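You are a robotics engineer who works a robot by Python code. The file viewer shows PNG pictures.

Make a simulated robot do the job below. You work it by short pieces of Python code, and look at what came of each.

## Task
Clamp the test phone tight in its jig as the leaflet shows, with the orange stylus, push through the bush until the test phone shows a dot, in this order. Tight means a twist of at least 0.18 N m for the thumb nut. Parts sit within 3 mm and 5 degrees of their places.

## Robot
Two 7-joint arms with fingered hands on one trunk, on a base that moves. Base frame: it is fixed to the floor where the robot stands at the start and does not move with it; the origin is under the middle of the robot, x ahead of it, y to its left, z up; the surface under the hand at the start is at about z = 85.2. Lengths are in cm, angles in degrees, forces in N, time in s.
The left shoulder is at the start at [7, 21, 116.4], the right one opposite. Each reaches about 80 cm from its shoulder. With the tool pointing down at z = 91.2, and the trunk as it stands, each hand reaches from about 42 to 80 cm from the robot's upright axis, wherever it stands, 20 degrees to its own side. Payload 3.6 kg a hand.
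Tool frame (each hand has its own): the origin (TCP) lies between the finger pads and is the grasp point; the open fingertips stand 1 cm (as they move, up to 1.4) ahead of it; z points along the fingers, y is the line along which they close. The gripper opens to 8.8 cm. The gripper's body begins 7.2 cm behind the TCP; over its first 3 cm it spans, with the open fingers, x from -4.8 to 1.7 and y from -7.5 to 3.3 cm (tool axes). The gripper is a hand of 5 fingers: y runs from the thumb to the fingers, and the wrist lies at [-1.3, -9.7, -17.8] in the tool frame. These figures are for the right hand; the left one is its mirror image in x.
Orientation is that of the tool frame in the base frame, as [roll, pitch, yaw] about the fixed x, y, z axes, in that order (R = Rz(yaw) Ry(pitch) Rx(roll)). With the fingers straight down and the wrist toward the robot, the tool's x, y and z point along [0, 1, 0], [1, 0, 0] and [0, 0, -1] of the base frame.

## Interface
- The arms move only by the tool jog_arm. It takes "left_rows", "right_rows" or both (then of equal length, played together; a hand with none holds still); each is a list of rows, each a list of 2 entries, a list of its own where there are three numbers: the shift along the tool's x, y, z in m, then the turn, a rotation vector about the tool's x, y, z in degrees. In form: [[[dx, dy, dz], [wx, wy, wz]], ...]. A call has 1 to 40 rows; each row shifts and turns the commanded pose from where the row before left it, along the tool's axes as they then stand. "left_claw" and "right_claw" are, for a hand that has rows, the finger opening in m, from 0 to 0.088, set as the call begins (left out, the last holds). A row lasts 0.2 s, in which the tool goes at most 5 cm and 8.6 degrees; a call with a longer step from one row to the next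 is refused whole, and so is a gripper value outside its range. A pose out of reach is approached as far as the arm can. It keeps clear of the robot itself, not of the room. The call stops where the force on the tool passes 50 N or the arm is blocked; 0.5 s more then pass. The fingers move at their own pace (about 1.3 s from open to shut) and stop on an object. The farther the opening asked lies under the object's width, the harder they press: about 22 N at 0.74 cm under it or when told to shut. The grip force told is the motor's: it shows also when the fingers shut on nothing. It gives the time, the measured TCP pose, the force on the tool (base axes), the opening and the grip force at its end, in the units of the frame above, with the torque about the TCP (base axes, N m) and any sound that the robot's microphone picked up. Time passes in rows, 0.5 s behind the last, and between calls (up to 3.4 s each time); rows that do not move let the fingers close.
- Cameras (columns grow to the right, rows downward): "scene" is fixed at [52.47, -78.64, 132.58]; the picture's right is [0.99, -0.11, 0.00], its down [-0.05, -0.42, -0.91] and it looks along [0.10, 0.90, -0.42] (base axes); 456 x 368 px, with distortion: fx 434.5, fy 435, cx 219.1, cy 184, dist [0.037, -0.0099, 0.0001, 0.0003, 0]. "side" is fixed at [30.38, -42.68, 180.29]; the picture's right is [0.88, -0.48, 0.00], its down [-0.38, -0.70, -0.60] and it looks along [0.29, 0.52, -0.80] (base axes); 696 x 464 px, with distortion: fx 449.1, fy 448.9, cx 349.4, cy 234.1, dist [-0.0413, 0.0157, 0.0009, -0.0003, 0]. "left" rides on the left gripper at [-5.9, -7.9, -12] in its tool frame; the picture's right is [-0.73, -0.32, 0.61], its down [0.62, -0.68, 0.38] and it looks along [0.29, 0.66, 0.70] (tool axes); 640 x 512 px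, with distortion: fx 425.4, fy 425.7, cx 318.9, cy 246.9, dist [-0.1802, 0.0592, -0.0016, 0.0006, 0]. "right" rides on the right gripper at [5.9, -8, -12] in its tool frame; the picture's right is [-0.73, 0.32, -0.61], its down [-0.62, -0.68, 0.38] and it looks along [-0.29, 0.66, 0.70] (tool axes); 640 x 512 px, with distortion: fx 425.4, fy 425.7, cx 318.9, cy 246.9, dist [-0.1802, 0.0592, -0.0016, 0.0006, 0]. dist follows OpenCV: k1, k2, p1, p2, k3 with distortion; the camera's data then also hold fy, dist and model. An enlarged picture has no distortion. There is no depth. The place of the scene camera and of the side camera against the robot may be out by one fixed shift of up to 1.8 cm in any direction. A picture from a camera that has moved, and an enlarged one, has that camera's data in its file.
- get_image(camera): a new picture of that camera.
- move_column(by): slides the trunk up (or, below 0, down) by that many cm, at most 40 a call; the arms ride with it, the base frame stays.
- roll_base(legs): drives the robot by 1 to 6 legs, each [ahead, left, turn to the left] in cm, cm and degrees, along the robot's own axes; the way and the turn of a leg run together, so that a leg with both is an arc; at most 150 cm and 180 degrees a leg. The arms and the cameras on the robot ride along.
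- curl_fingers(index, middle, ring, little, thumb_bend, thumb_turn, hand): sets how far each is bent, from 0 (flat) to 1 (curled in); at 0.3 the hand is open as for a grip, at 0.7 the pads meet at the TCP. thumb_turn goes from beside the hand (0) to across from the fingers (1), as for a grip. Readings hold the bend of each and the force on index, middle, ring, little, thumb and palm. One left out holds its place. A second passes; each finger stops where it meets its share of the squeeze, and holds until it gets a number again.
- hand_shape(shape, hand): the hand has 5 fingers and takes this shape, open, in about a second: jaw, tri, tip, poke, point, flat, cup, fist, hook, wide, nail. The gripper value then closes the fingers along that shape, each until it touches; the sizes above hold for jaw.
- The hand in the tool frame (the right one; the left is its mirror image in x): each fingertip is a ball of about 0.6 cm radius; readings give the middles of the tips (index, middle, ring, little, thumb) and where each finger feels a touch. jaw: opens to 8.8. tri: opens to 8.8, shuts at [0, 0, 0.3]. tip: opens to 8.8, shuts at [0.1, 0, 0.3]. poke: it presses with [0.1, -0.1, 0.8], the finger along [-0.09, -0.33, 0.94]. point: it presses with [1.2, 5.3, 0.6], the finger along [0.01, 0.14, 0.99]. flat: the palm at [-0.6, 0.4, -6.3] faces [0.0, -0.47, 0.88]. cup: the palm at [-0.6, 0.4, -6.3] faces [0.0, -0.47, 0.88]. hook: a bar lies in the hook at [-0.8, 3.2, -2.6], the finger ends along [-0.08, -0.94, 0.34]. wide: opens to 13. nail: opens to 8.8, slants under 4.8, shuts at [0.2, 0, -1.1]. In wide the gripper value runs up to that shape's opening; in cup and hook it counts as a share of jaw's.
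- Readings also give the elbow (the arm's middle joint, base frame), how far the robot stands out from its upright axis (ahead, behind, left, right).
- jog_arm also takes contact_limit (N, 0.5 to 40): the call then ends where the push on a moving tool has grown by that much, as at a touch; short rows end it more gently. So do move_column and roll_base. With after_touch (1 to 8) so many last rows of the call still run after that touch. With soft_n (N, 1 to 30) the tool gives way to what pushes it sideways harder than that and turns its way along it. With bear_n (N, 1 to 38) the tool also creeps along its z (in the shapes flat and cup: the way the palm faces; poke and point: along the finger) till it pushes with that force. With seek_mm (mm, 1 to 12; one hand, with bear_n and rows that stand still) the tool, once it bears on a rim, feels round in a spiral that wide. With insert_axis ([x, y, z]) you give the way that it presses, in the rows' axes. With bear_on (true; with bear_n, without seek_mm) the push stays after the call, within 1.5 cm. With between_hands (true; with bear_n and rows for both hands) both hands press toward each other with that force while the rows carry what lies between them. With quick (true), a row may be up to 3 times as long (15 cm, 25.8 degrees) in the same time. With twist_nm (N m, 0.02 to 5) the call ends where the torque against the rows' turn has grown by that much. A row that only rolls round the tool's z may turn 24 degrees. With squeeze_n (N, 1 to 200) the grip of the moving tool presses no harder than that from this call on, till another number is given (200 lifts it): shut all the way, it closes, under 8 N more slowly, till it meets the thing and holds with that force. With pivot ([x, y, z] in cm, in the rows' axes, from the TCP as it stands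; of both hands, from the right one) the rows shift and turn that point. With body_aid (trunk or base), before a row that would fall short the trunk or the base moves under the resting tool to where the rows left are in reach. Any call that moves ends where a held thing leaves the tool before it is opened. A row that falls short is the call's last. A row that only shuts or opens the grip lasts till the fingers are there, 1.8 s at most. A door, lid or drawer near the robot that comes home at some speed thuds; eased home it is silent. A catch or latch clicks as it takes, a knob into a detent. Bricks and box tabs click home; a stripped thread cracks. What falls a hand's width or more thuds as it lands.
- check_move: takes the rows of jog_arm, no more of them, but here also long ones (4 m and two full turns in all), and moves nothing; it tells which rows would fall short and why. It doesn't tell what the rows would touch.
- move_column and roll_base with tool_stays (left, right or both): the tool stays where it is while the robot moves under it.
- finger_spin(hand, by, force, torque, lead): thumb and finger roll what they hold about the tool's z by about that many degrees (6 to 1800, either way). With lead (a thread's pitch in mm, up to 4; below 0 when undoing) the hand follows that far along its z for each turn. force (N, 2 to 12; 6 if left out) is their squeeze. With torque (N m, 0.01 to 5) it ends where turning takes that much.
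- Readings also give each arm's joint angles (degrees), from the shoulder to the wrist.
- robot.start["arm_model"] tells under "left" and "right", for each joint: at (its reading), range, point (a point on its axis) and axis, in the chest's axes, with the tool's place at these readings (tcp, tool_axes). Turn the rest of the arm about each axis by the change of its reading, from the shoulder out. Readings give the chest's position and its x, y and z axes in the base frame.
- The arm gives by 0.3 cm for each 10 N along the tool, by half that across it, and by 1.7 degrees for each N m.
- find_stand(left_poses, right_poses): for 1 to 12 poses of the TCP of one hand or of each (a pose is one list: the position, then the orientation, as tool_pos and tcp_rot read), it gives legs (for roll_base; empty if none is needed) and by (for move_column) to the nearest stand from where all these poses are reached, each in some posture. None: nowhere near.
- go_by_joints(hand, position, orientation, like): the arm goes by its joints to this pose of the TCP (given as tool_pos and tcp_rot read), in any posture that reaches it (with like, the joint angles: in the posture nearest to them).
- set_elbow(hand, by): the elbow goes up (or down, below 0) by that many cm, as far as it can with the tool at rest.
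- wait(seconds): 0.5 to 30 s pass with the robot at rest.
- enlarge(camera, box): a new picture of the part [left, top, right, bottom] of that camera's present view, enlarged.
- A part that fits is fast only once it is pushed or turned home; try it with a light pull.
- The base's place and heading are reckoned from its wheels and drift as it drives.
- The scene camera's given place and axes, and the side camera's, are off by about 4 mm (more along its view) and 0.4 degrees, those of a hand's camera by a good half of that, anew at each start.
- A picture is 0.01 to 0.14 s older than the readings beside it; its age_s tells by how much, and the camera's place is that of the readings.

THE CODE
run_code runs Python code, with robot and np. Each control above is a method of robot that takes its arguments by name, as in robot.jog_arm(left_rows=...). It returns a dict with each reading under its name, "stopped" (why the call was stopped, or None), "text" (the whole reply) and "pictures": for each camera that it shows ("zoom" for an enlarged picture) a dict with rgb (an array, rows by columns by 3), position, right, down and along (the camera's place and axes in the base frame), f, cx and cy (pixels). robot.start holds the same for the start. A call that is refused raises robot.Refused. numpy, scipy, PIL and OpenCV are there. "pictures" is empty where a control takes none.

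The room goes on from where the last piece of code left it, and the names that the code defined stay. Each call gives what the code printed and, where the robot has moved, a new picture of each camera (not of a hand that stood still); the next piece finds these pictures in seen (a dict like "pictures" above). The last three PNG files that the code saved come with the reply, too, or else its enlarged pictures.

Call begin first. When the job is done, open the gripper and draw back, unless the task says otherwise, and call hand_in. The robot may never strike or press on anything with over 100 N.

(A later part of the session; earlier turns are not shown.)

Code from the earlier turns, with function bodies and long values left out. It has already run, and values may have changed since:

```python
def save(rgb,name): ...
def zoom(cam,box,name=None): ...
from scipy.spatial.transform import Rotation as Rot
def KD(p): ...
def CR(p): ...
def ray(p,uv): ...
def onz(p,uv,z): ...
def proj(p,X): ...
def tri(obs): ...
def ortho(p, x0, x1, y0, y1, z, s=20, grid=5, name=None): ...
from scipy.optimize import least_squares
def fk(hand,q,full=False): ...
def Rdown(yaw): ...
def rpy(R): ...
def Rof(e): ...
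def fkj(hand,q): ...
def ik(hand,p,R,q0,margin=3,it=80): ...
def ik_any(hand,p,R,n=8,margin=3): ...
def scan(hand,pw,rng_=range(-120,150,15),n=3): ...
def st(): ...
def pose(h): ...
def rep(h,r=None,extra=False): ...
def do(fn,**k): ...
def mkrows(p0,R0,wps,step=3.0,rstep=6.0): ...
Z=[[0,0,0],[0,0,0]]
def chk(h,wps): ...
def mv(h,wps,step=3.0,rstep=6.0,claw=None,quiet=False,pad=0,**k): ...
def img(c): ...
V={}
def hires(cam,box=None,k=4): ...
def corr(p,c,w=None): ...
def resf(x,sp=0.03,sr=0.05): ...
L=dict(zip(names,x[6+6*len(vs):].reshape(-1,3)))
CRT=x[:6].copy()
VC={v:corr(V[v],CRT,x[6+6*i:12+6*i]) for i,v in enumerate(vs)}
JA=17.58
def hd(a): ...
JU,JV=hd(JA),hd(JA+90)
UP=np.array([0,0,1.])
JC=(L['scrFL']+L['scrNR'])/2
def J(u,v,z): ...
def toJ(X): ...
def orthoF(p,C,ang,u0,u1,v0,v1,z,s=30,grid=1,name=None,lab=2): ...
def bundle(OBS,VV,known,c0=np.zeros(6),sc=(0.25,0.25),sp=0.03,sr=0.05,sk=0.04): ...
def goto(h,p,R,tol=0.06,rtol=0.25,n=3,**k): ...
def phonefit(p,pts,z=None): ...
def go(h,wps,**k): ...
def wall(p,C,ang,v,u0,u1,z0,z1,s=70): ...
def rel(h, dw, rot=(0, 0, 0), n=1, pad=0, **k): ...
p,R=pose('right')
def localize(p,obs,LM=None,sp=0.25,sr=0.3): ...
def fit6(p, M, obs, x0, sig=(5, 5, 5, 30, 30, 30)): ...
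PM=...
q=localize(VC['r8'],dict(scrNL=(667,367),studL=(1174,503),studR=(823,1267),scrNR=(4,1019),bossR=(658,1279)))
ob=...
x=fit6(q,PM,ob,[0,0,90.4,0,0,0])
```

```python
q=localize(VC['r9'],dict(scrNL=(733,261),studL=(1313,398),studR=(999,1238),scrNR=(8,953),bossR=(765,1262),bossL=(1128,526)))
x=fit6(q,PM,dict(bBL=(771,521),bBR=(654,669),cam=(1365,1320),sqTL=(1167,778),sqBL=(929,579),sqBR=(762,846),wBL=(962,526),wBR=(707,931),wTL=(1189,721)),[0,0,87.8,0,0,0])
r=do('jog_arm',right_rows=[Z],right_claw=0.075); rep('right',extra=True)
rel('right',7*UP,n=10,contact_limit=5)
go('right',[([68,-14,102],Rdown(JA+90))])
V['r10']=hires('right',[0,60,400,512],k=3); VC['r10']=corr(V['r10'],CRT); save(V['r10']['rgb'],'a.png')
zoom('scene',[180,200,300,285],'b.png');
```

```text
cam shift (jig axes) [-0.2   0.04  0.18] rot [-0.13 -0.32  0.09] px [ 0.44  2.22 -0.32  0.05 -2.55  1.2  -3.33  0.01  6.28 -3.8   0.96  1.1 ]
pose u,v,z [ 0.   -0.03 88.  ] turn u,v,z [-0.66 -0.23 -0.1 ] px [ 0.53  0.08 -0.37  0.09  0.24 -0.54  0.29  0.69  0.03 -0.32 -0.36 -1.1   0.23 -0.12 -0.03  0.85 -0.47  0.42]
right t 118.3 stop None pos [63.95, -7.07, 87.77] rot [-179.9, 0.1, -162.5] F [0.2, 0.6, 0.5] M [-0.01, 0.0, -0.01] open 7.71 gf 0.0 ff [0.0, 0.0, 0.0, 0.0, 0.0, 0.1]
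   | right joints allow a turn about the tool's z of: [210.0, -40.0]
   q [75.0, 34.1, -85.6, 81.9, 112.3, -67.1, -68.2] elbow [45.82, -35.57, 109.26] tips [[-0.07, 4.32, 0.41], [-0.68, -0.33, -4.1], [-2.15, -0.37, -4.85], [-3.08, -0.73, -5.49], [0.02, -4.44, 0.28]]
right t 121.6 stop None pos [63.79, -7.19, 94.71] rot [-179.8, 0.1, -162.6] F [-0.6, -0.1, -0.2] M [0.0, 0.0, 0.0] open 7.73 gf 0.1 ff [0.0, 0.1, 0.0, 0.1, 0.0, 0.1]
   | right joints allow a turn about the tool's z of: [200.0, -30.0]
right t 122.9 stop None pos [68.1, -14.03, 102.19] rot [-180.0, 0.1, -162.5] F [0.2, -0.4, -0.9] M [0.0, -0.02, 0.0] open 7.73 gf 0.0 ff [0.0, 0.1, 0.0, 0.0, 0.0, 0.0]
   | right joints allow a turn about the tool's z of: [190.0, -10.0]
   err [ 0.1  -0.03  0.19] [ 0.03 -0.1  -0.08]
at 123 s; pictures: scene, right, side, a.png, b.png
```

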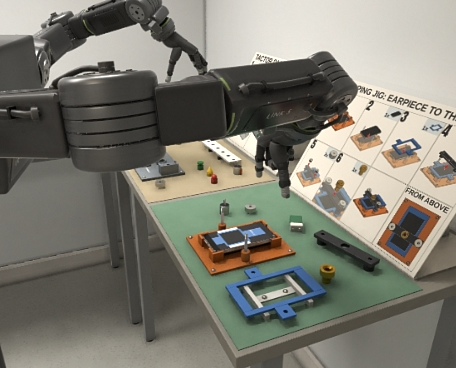

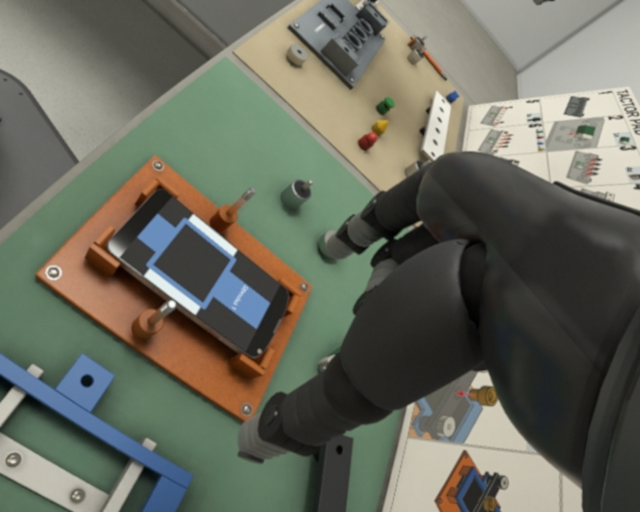

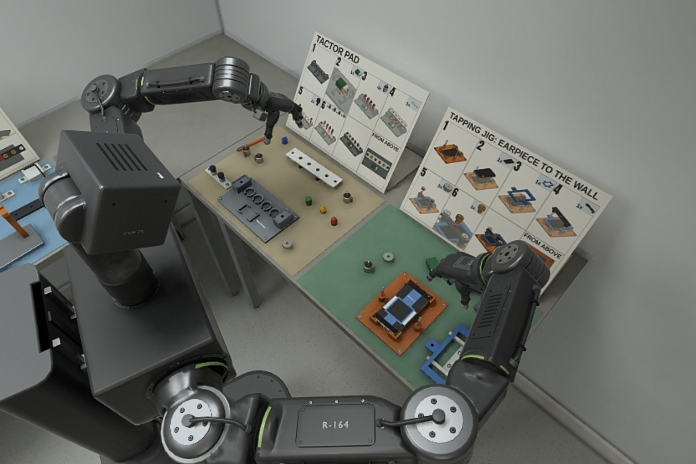

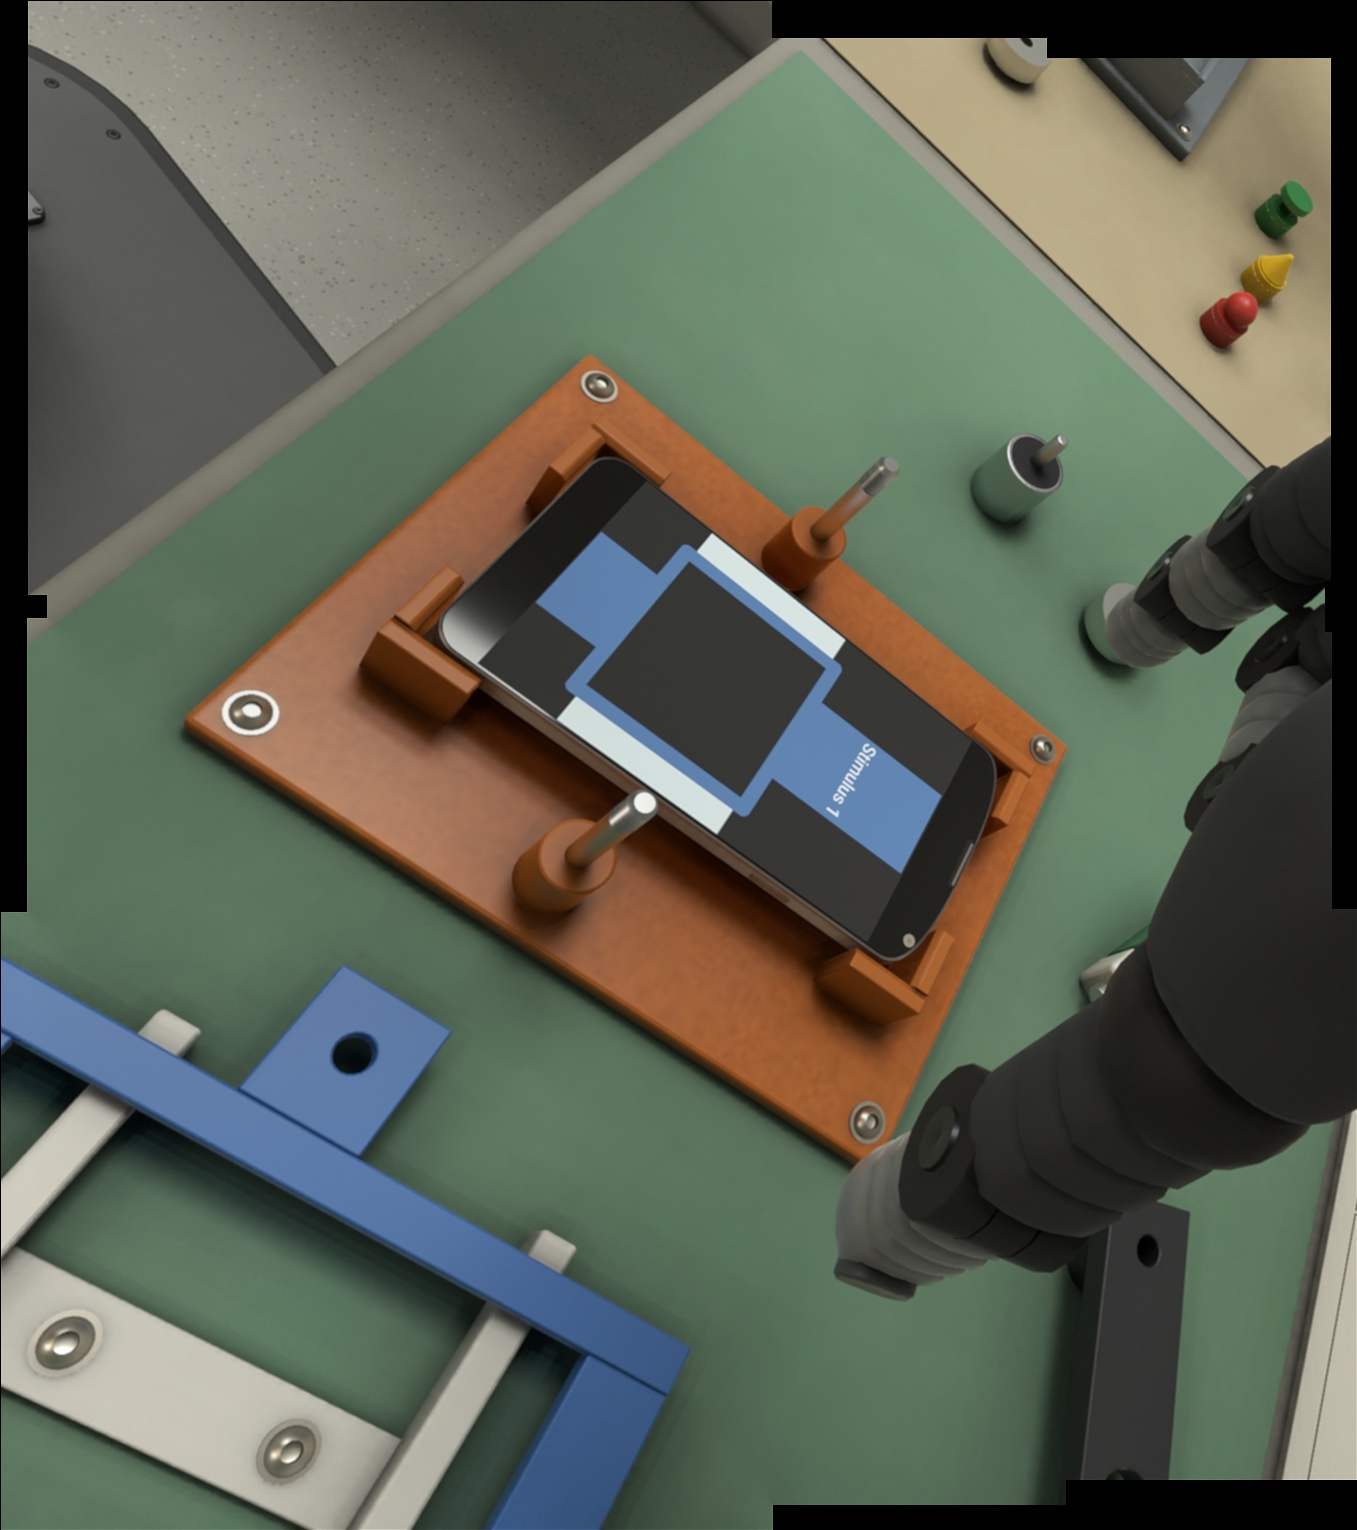

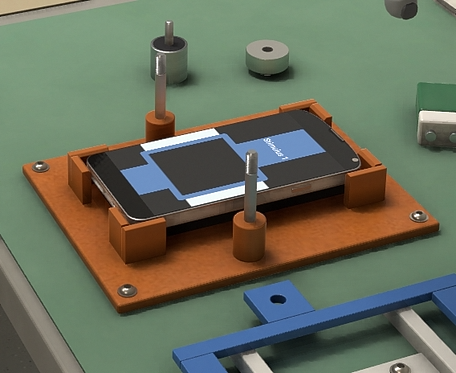

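```python
q=localize(VC['r10'],dict(scrNL=(599,386),studL=(891,465),studR=(644,803),scrNR=(250,712),scrFR=(867,1122),scrFL=(1043,748),frL=(354,1053),fFL=(689,1349)))
x=fit6(q,PM,dict(bBL=(601,532),bBR=(536,602),cam=(909,940),sqTL=(826,667),sqTR=(741,796),sqBL=(690,561),sqBR=(587,683),wBL=(712,534),wBR=(557,719),wTL=(846,640)),[0,0,87.8,0,0,0])
r=do('hand_shape',shape='tri',hand='right'); rep('right',extra=True)
FH=(L['frL']+L['frR'])/2; FA=17.3
orthoF(VC['r3'],FH,FA,-7,10,-8,8,86.85,s=45,name='b.png')
g=FH+2.75*hd(FA)
go('right',[([g[0],g[1],98],Rdown(FA+90))])
goto('right',[g[0],g[1],89.5],Rdown(FA+90)); rep('right',extra=True)
V['r11']=hires('right',[0,60,440,512],k=3); VC['r11']=corr(V['r11'],CRT)
orthoF(VC['r11'],FH,FA,-7,10,-8,8,86.85,s=45,name='a.png');
```

```text
cam shift (jig axes) [ 0.01  0.1  -0.01] rot [-0.04 -0.07  0.15] px [-0.63 -0.43 -0.57 -0.68 -0.17 -0.02  0.11  0.15  0.11  0.65 -0.27  1.01  0.76 -0.51  0.32  0.02]
pose u,v,z [ 0.04  0.11 87.73] turn u,v,z [-0.27 -0.33 -0.12] px [ 0.62 -0.19  0.13 -0.32  0.37 -0.97  0.3   1.49 -0.03  0.57 -0.57 -0.   -0.65  0.58  0.53 -0.47 -0.16 -0.32 -0.49 -0.35]
right t 123.8 stop None pos [68.15, -13.99, 102.18] rot [-179.9, 0.1, -162.5] F [-0.2, 0.1, -0.9] M [0.01, -0.04, 0.01] open 8.42 gf 0.0 ff [0.0, 0.0, 0.0, 0.1, 0.0, 0.0]
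   q [101.0, 36.3, -101.1, 70.8, 135.8, -79.1, -77.8] elbow [45.86, -36.75, 120.09] tips [[0.73, 4.67, 0.33], [-0.8, 4.42, 0.46], [-2.09, -0.53, -4.6], [-3.08, -0.68, -5.25], [-0.01, -5.0, 0.13]]
right t 125.4 stop None pos [69.03, -22.09, 97.99] rot [-179.9, 0.1, -162.6] F [-0.5, 0.7, 0.1] M [0.01, 0.0, 0.01] open 8.72 gf 0.1 ff [0.1, 0.0, 0.0, 0.1, 0.0, 0.0]
   | right joints allow a turn about the tool's z of: [70.0, 0.0]
   err [-0.01 -0.14 -0.01] [-0.07 -0.13  0.1 ]
right t 128.2 stop None pos [68.98, -22.05, 89.51] rot [-180.0, -0.5, -162.6] F [-0.2, -0.4, -0.4] M [0.02, 0.0, 0.0] open 8.72 gf 0.1 ff [0.0, 0.1, 0.0, 0.0, 0.1, 0.0]
   | right joints allow a turn about the tool's z of: [60.0, -10.0]
   err [-0.06 -0.1   0.01] [-0.15  0.48  0.1 ]
right t 128.2 stop None pos [68.98, -22.05, 89.51] rot [-180.0, -0.5, -162.6] F [-0.2, -0.4, -0.4] M [0.02, 0.0, 0.0] open 8.72 gf 0.1 ff [0.0, 0.1, 0.0, 0.0, 0.1, 0.0]
   | right joints allow a turn about the tool's z of: [60.0, -10.0]
   q [90.9, 38.5, -111.1, 60.3, 139.7, -74.8, -98.3] elbow [45.45, -37.87, 115.6] tips [[0.73, 4.67, 0.33], [-0.68, 4.96, 0.34], [-2.09, -0.53, -4.6], [-3.08, -0.68, -5.25], [-0.01, -5.0, 0.13]]
at 128 s; pictures: scene, right, side, b.png, a.png
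```

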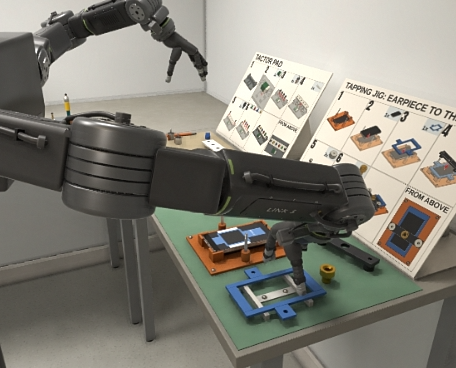

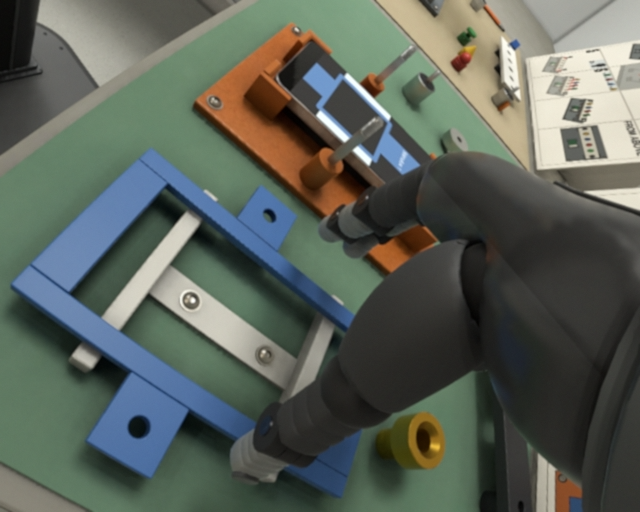

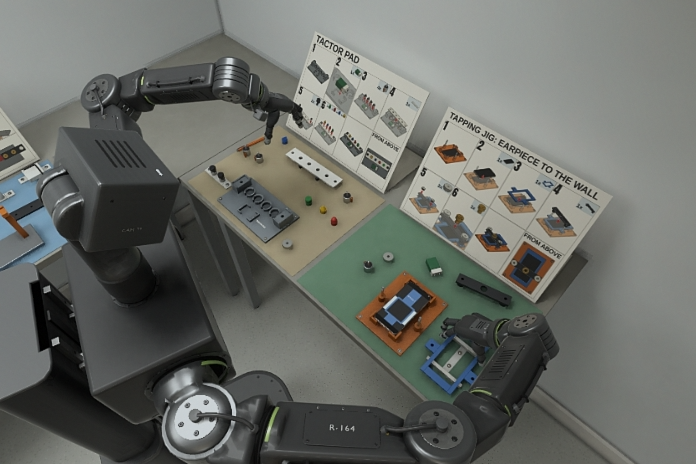

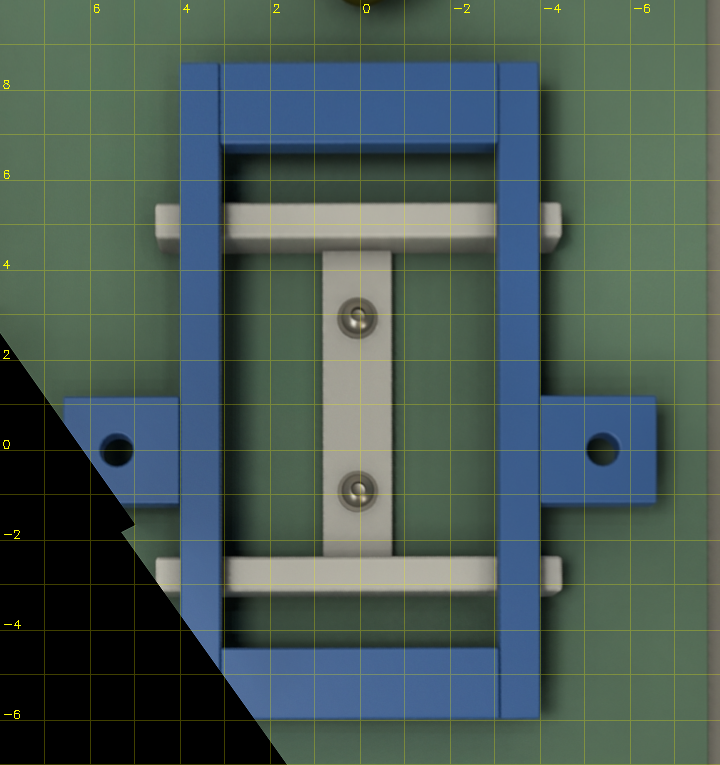

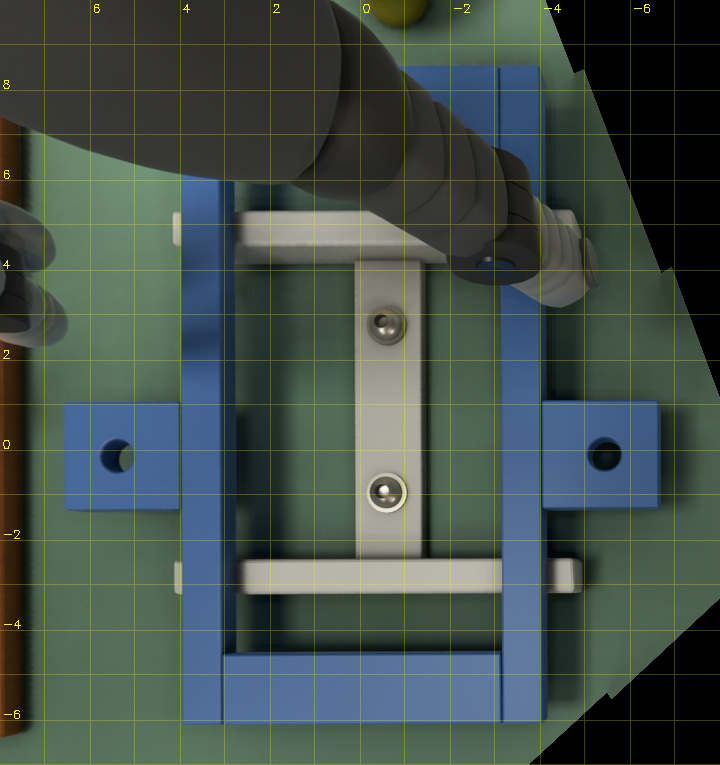

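```python
g=FH+2.8*hd(FA)+0.1*hd(FA+90)
goto('right',[g[0],g[1],88.3],Rdown(FA+90),claw=8.8,step=0.6)
rel('right',(86.85-pose('right')[0][2])*UP,n=8,contact_limit=2.5); rep('right',extra=True)
V['r12']=hires('right',[100,150,440,512],k=3); save(V['r12']['rgb'],'a.png')
zoom('scene',[220,245,340,330],'b.png');
```

```text
right t 130.3 stop None pos [69.04, -21.8, 88.27] rot [-179.9, -0.1, -162.7] F [0.3, -0.9, 0.0] M [-0.03, 0.02, 0.0] open 8.72 gf 0.0 ff [0.1, 0.0, 0.0, 0.1, 0.1, 0.0]
   | right joints allow a turn about the tool's z of: [60.0, -10.0]
   err [-0.01  0.04 -0.03] [-0.13  0.07  0.  ]
right t 132.4 stop None pos [69.05, -21.86, 86.79] rot [-180.0, -0.2, -162.5] F [0.2, -0.4, -0.5] M [-0.02, 0.0, -0.01] open 8.72 gf 0.1 ff [0.0, 0.1, 0.0, 0.0, 0.1, 0.1]
   | right joints allow a turn about the tool's z of: [60.0, -10.0]
right t 132.4 stop None pos [69.05, -21.86, 86.79] rot [-180.0, -0.2, -162.5] F [0.2, -0.4, -0.5] M [-0.02, 0.0, -0.01] open 8.72 gf 0.1 ff [0.0, 0.1, 0.0, 0.0, 0.1, 0.1]
   | right joints allow a turn about the tool's z of: [60.0, -10.0]
   q [87.3, 37.6, -110.1, 58.7, 138.6, -73.0, -100.1] elbow [45.97, -37.43, 113.88] tips [[0.73, 4.67, 0.33], [-0.68, 4.96, 0.34], [-2.09, -0.53, -4.6], [-3.08, -0.68, -5.25], [-0.01, -5.0, 0.13]]
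at 132 s; pictures: scene, right, side, a.png, b.png
```

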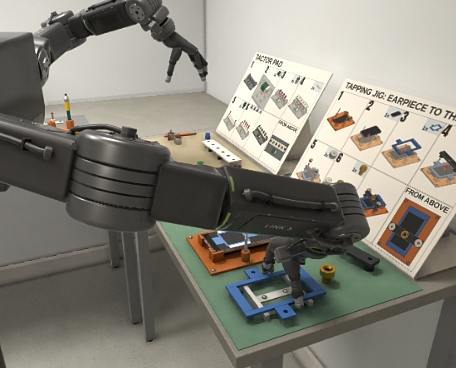

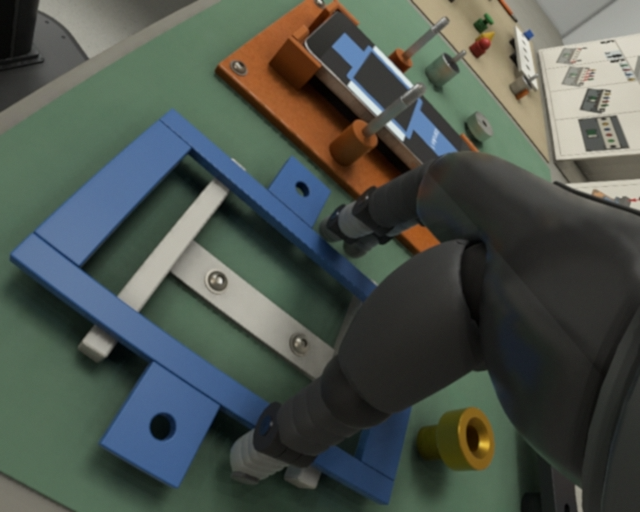

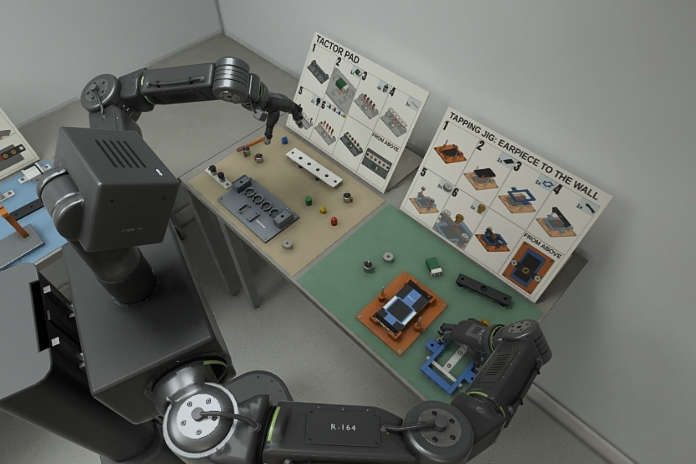

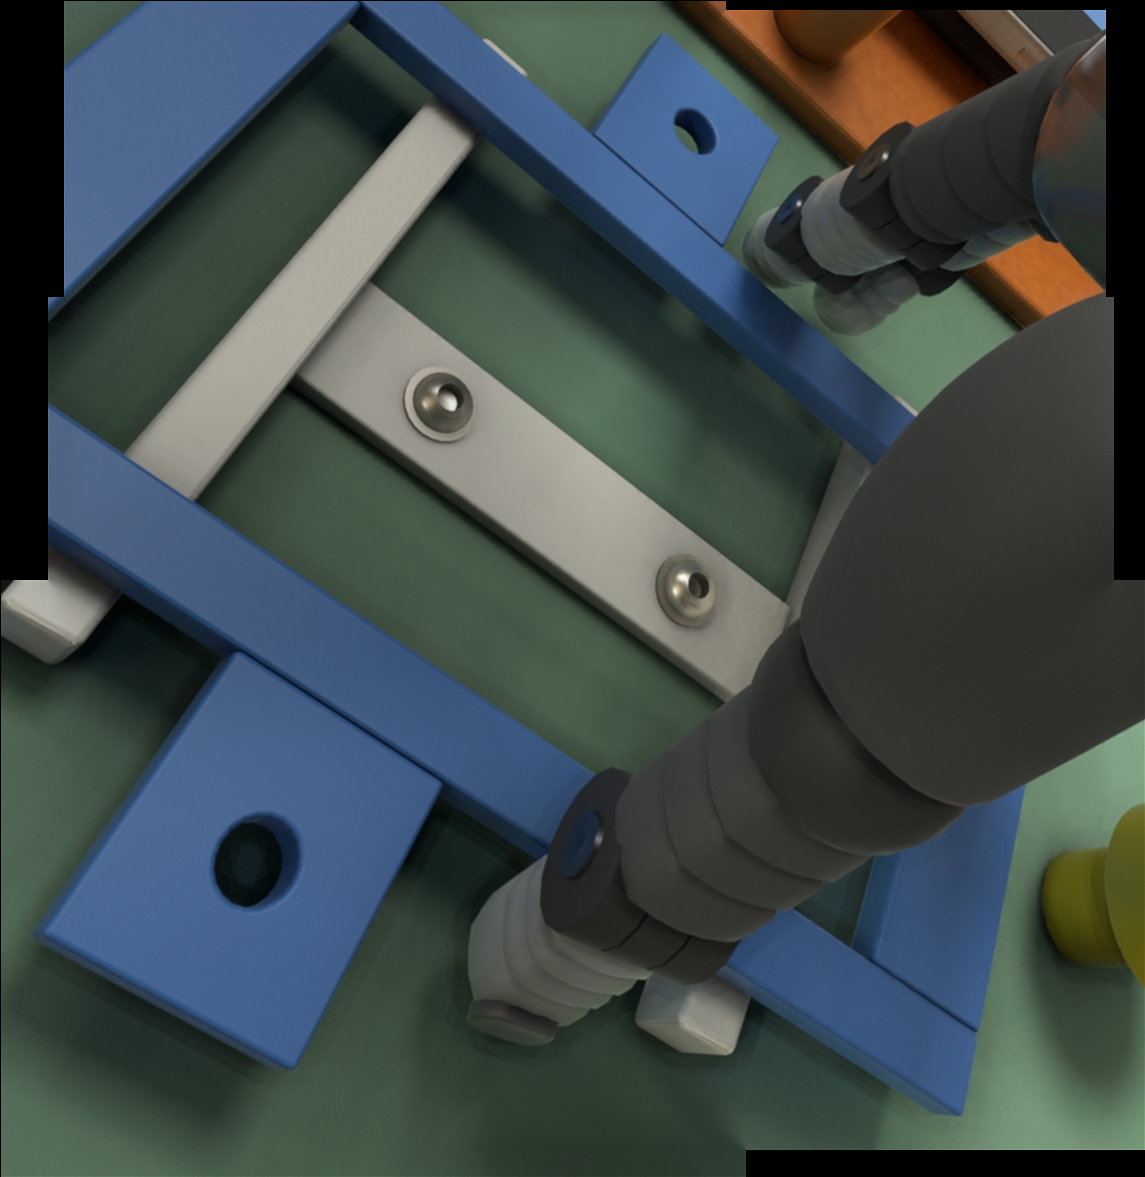

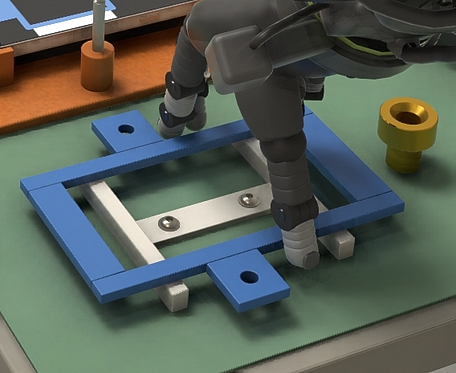

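```python
r=do('jog_arm',right_rows=[Z],right_claw=0.068,squeeze_n=12); rep('right',extra=True)
r=do('jog_arm',right_rows=[Z]*3); print(r.get('right_touch'))
rel('right',1.5*UP,n=5,pad=3); rep('right',extra=True); print(st().get('right_touch'))
zoom('scene',[220,245,340,330],'b.png');
```

```text
right t 133.5 stop None pos [69.05, -21.88, 86.82] rot [-179.9, -0.2, -162.5] F [-0.3, 0.2, 0.8] M [0.01, 0.01, 0.02] open 7.79 gf 12.1 ff [4.0, 5.7, 0.0, 0.0, 10.0, 0.0]
   | right joints allow a turn about the tool's z of: [60.0, -10.0]
   q [87.4, 37.6, -110.1, 58.7, 138.5, -73.0, -100.1] elbow [45.97, -37.43, 113.88] tips [[0.67, 4.58, 0.37], [-0.75, 4.42, 0.31], [-2.08, -0.61, -4.91], [-3.06, -0.51, -5.36], [-0.01, -4.3, 0.26]]
[[0.68, 4.01, 0.16], [-0.72, 3.98, 0.29], None, None, [0.05, -4.07, 0.12]]
right t 136.0 stop None pos [68.99, -21.77, 88.25] rot [-179.9, -0.2, -162.5] F [0.2, 0.4, -0.3] M [0.01, -0.04, 0.03] open 7.66 gf 12.0 ff [4.8, 6.2, 0.0, 0.0, 11.2, 0.0]
   | right joints allow a turn about the tool's z of: [60.0, -10.0]
right t 136.0 stop None pos [68.99, -21.77, 88.25] rot [-179.9, -0.2, -162.5] F [0.2, 0.4, -0.3] M [0.01, -0.04, 0.03] open 7.66 gf 12.0 ff [4.8, 6.2, 0.0, 0.0, 11.2, 0.0]
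   | right joints allow a turn about the tool's z of: [60.0, -10.0]
   q [88.9, 38.6, -109.5, 60.4, 138.1, -73.8, -98.5] elbow [45.7, -37.79, 114.65] tips [[0.72, 4.41, 0.38], [-0.75, 4.42, 0.31], [-2.11, -0.41, -5.61], [-3.1, -0.38, -5.9], [-0.09, -4.45, 0.11]]
[[0.59, 3.97, 0.19], [-0.71, 3.88, 0.26], None, None, [-0.03, -3.97, 0.18]]
at 136 s; pictures: scene, right, side, b.png
```

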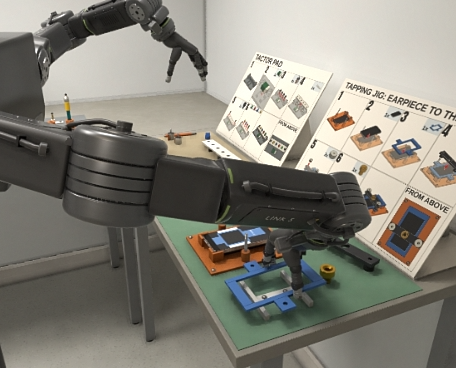

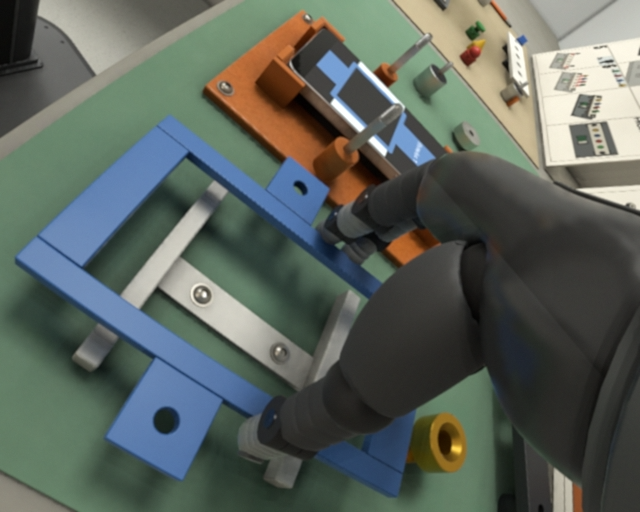

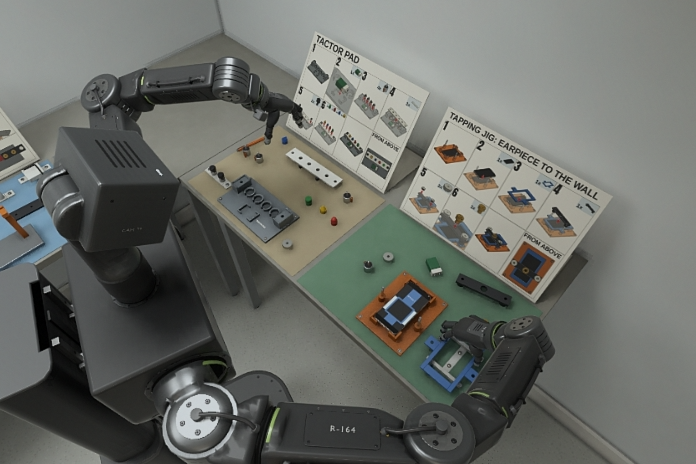

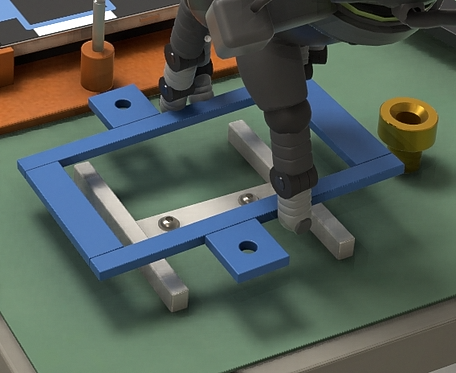

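```python
p,R=pose('right')
go('right',[([p[0],p[1],95],R),(J(1.55,0,95),Rdown(JA+90))],step=1.2)
goto('right',J(1.55,0,93.1),Rdown(JA+90),step=0.6,contact_limit=3)
V['r13']=hires('right',[0,60,440,512],k=3); VC['r13']=corr(V['r13'],CRT); save(V['r13']['rgb'],'a.png')
zoom('scene',[180,180,300,280],'b.png');
```

```text
right t 140.5 stop None pos [65.14, -6.62, 95.03] rot [-179.9, 0.4, -162.6] F [-0.9, -0.1, 0.0] M [0.01, -0.01, 0.0] open 7.84 gf 11.8 ff [4.8, 5.5, 0.0, 0.0, 10.9, 0.0]
   | right joints allow a turn about the tool's z of: [50.0, -30.0]
   err [-0.22 -0.06  0.03] [ 0.02 -0.41 -0.18]
right t 143.7 stop None pos [65.13, -6.73, 93.1] rot [-179.9, 0.2, -162.1] F [-0.6, -0.1, -0.1] M [-0.01, -0.02, -0.01] open 7.85 gf 12.1 ff [5.5, 5.3, 0.0, 0.0, 11.2, 0.0]
   | right joints allow a turn about the tool's z of: [50.0, -30.0]
   err [-0.23 -0.17  0.  ] [-0.03 -0.22  0.32]
at 144 s; pictures: scene, right, side, a.png, b.png
```

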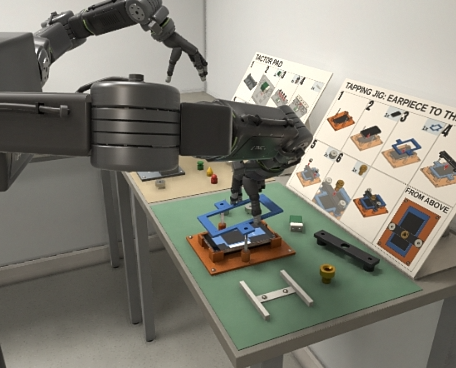

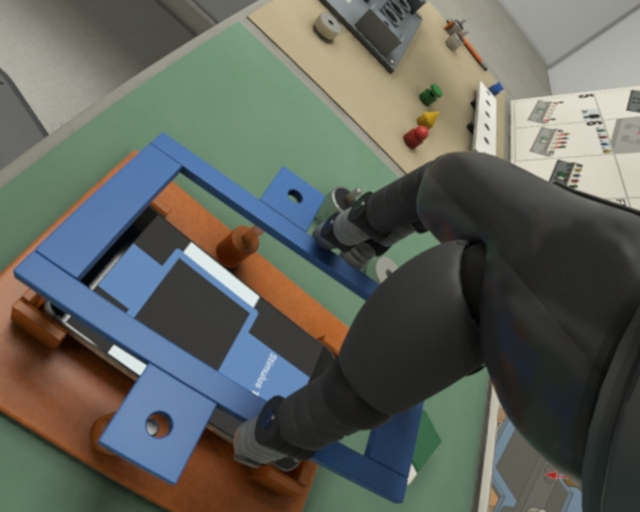

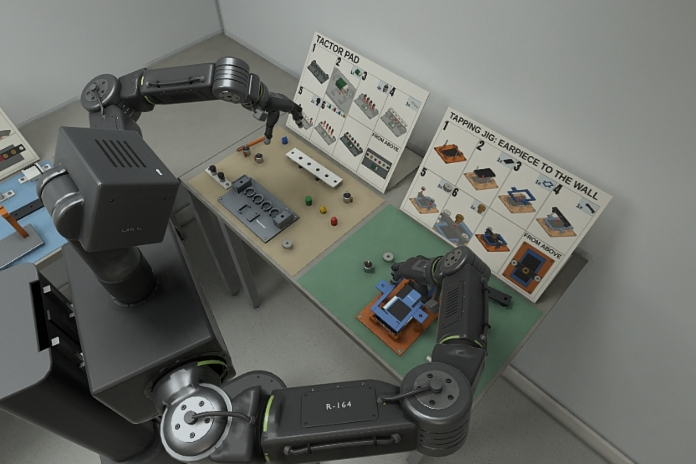

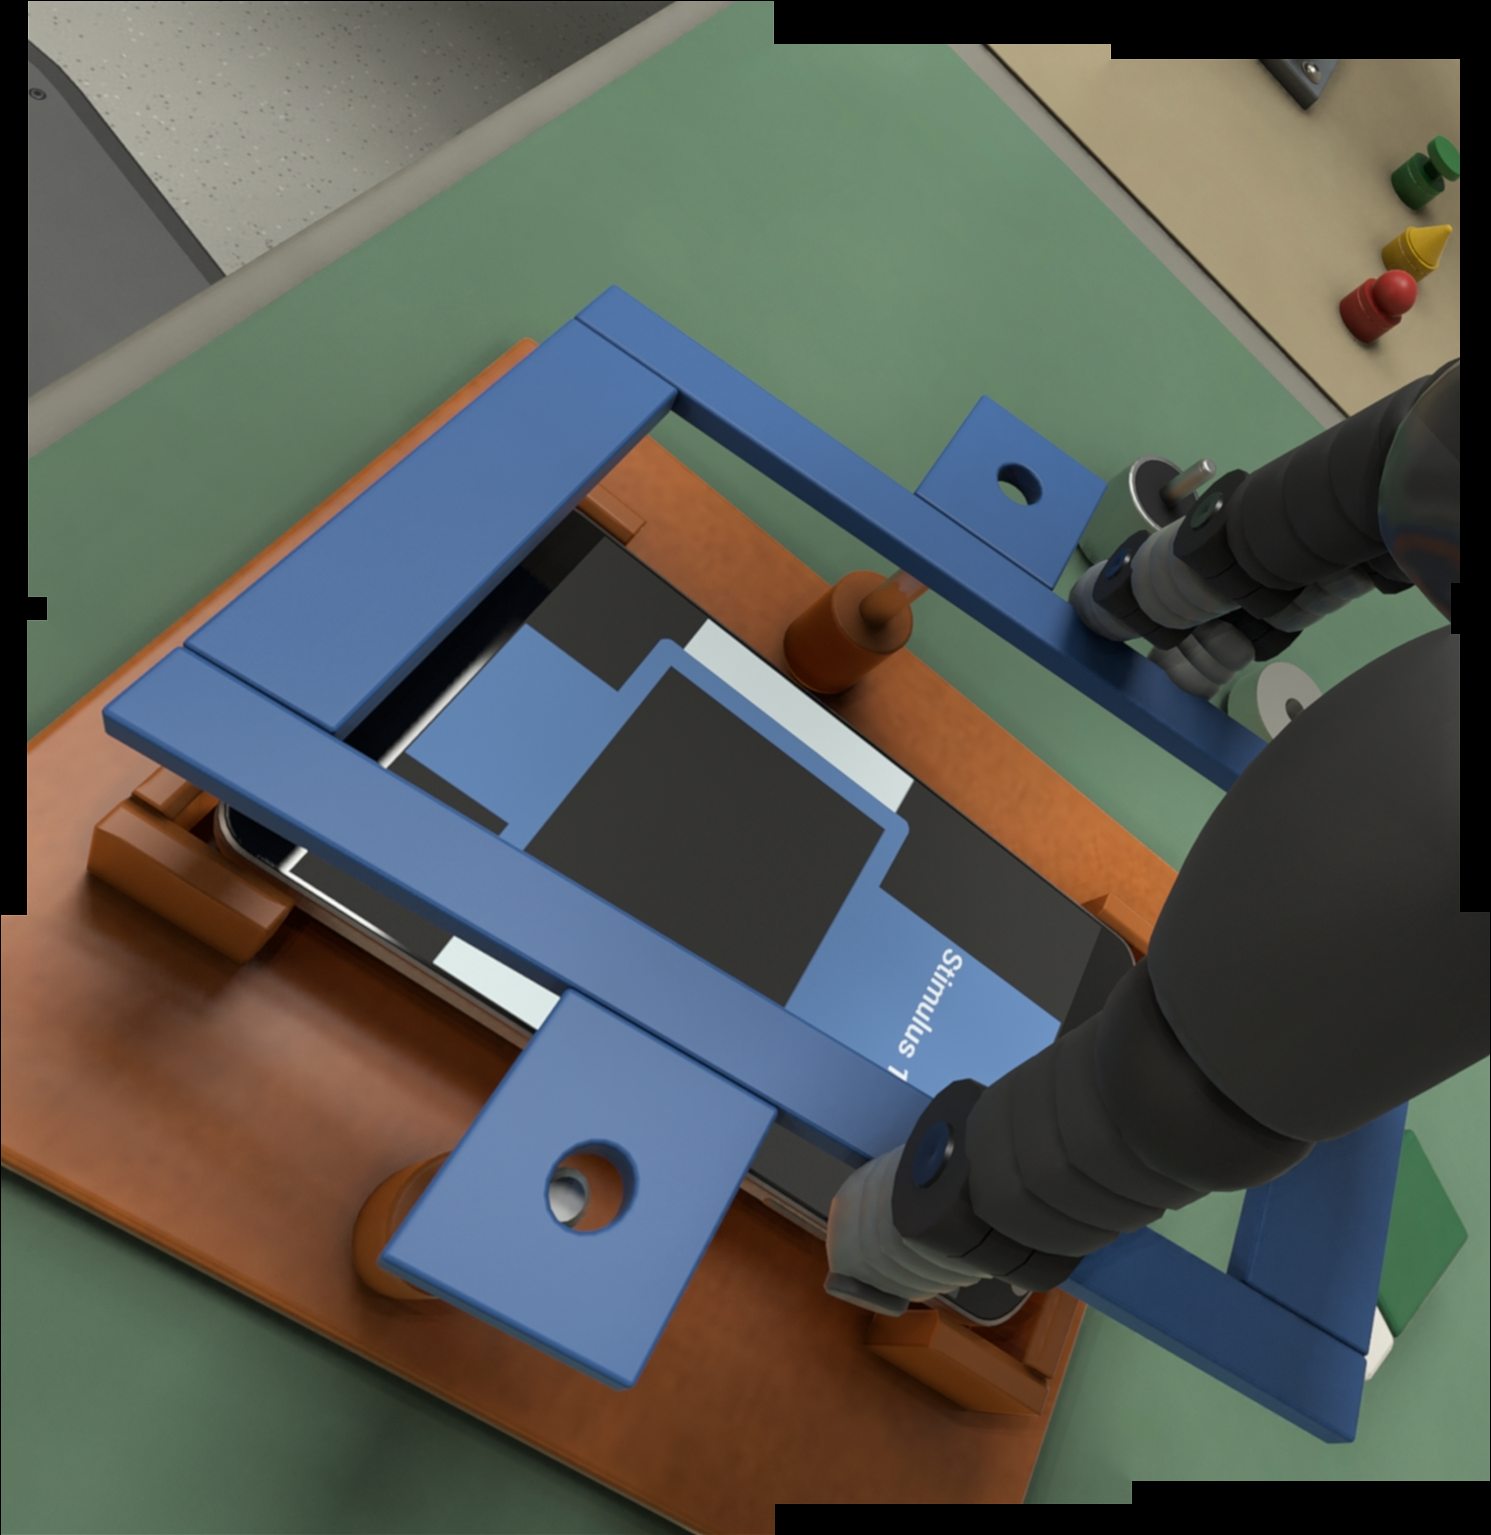

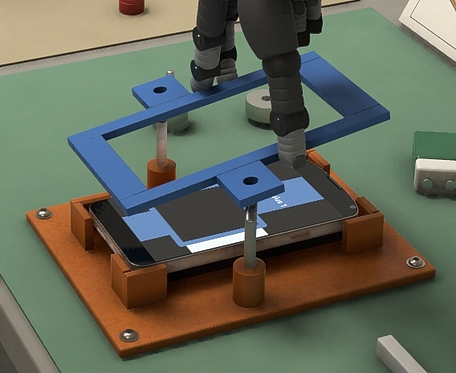

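```python
for n,uv in dict(bBL=(601,532),bBR=(536,602),cam=(909,940),sqTL=(826,667),sqTR=(741,796),sqBL=(690,561),sqBR=(587,683),wBL=(712,534),wBR=(557,719),wTL=(846,640),bTL=(941,795),bTR=(901,872)).items():
    L['p_'+n]=onz(q,uv,87.8); print(n,toJ(L['p_'+n]))
q10=q
q=localize(VC['r13'],dict(p_bBL=(526,623),p_bBR=(406,752),p_sqTL=(884,829),p_sqBL=(672,666),p_wBL=(708,619),p_wBR=(433,962),p_wTL=(914,780),p_bTL=(1061,1023),bossL=(877,609),studR=(558,1198)))
FM={'hL':(0,5.4,0),'hR':(0,-5.4,0),'NL':(-5.95,3.98,0),'NR':(-5.95,-3.98,0),'FR':(8.58,-3.98,0),'tLN':(-1.19,6.58,0),'tRN':(-1.19,-6.58,0),'tRF':(1.19,-6.58,0),'iNL':(-4.42,3.1,0),'iNR':(-4.42,-3.1,0)}
x=fit6(q,FM,dict(hL=(1020,484),hR=(591,1187),NL=(613,285),NR=(104,711),FR=(1354,1440),tLN=(984,396),tRN=(381,1254),tRF=(633,1386),iNL=(677,391),iNR=(336,730)),[-1.3,0,93,0,0,0])
print(toJ(L['studL']),toJ(L['studR']))
r=do('jog_arm',right_rows=[Z]); rep('right',extra=True); print(st().get('right_touch'))
```

```text
bBL [-5.37  1.3  87.8 ]
bBR [-5.36 -1.19 87.8 ]
cam [ 6.19 -2.49 87.8 ]
sqTL [ 0.84  2.24 87.8 ]
sqTR [ 0.85 -2.05 87.8 ]
sqBL [-3.39  2.21 87.8 ]
sqBR [-3.41 -2.04 87.8 ]
wBL [-3.4   3.26 87.8 ]
wBR [-3.41 -3.15 87.8 ]
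wTL [ 0.88  3.29 87.8 ]
bTL [ 5.19  1.32 87.8 ]
bTR [ 5.2  -1.15 87.8 ]
cam shift (jig axes) [0.07 0.03 0.02] rot [-0.14  0.17  0.2 ] px [-0.62  0.72 -0.78 -1.24  0.98 -1.92  0.2  -0.32  0.28  0.83 -0.26 -1.17  0.65  0.35 -0.93 -0.58 -0.96  1.9   1.05  1.26]
pose u,v,z [-1.38  0.05 92.6 ] turn u,v,z [-1.33 -8.73  0.29] px [-0.47  0.92  1.66 -1.66  1.9   1.03  0.03 -0.96 -0.4   0.59 -0.46 -1.36  0.43 -0.66  0.58  0.06  1.71 -0.81 -4.68  3.1 ]
[-1.32  5.38 91.73] [-1.32 -5.39 91.71]
right t 144.0 stop None pos [65.13, -6.74, 93.11] rot [-179.9, 0.2, -162.1] F [0.1, 1.0, 0.2] M [0.01, -0.03, 0.0] open 7.85 gf 12.0 ff [5.7, 5.4, 0.0, 0.0, 11.0, 0.0]
   | right joints allow a turn about the tool's z of: [50.0, -30.0]
   q [96.9, 30.6, -110.6, 79.8, 136.3, -59.9, -75.9] elbow [47.7, -33.82, 118.52] tips [[0.69, 4.31, 0.44], [-0.88, 4.23, 0.48], [-2.11, -0.41, -5.61], [-3.1, -0.38, -5.9], [-0.02, -4.53, 0.19]]
[[0.74, 3.93, 0.44], [-0.79, 3.7, 0.34], None, None, [-0.03, -4.1, 0.13]]
at 144 s; pictures: scene, side
```

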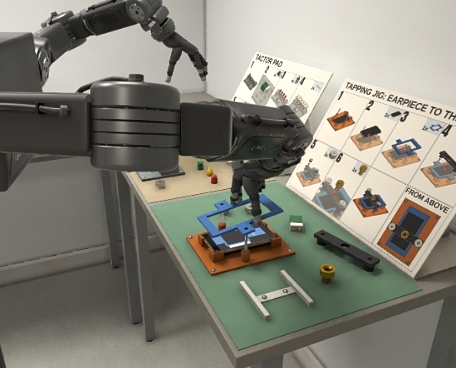

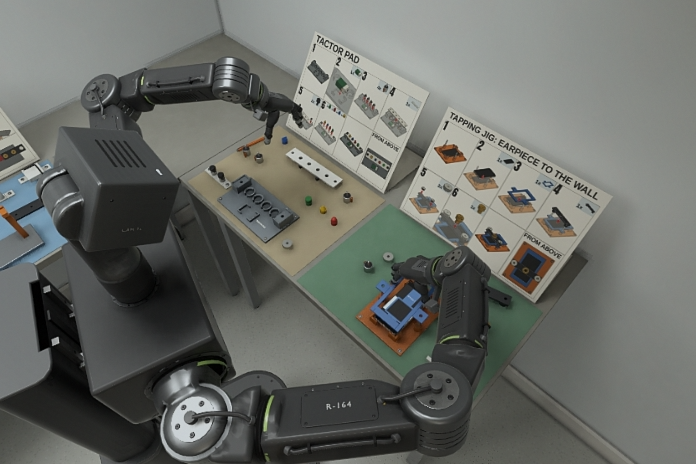

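```python
rel('right',-1.0*UP-0.03*JV,n=8,contact_limit=2)
zoom('scene',[190,190,290,270],'b.png'); zoom('right',[90,130,370,490],'a.png');
```

```text
right t 146.6 stop stopped in row 8 (right hand): the force on the tool changed by as much as was asked; the commanded pose now lies on the row's line, as far along as the tool got pos [65.22, -6.57, 92.26] rot [-180.0, 0.1, -162.1] F [1.3, 0.4, 1.8] M [0.07, 0.08, -0.01] open 7.87 gf 11.2 ff [5.1, 5.6, 0.1, 0.1, 10.2, 0.1]
   | right joints allow a turn about the tool's z of: [50.0, -30.0]
   | stopped in row 8 (right hand): the force on the tool changed by as much as was asked; the commanded pose now lies on the row's line, as far along as the tool got
at 147 s; pictures: scene, right, side, b.png, a.png
```

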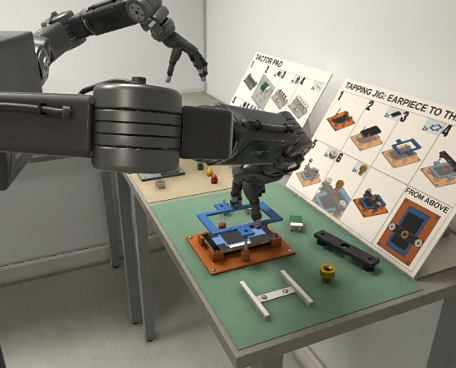

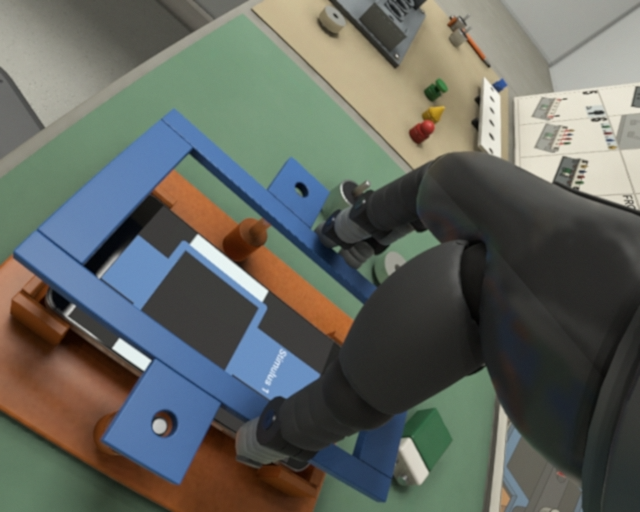

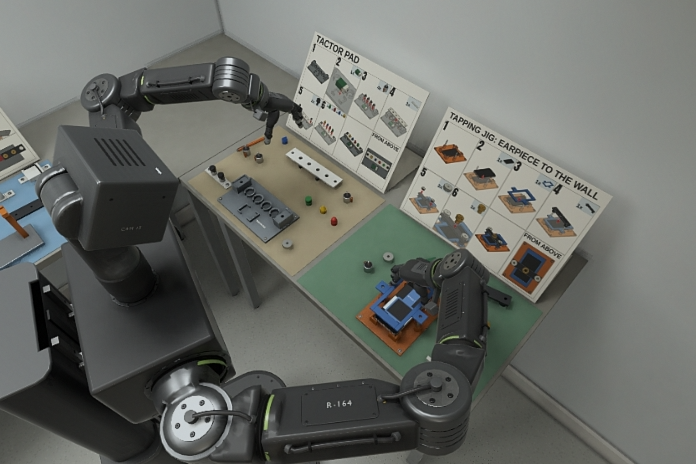

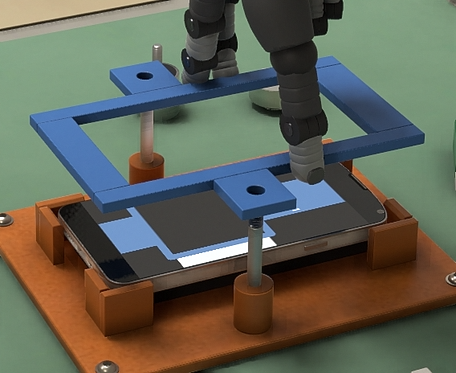

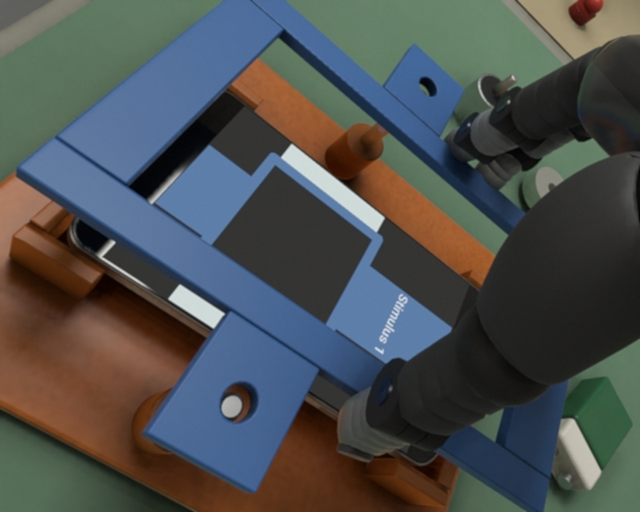

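```python
V['r14']=hires('right',[0,60,440,512],k=3); VC['r14']=corr(V['r14'],CRT); save(V['r14']['rgb'],'a.png')
```

```text
at 147 s; pictures: a.png
```

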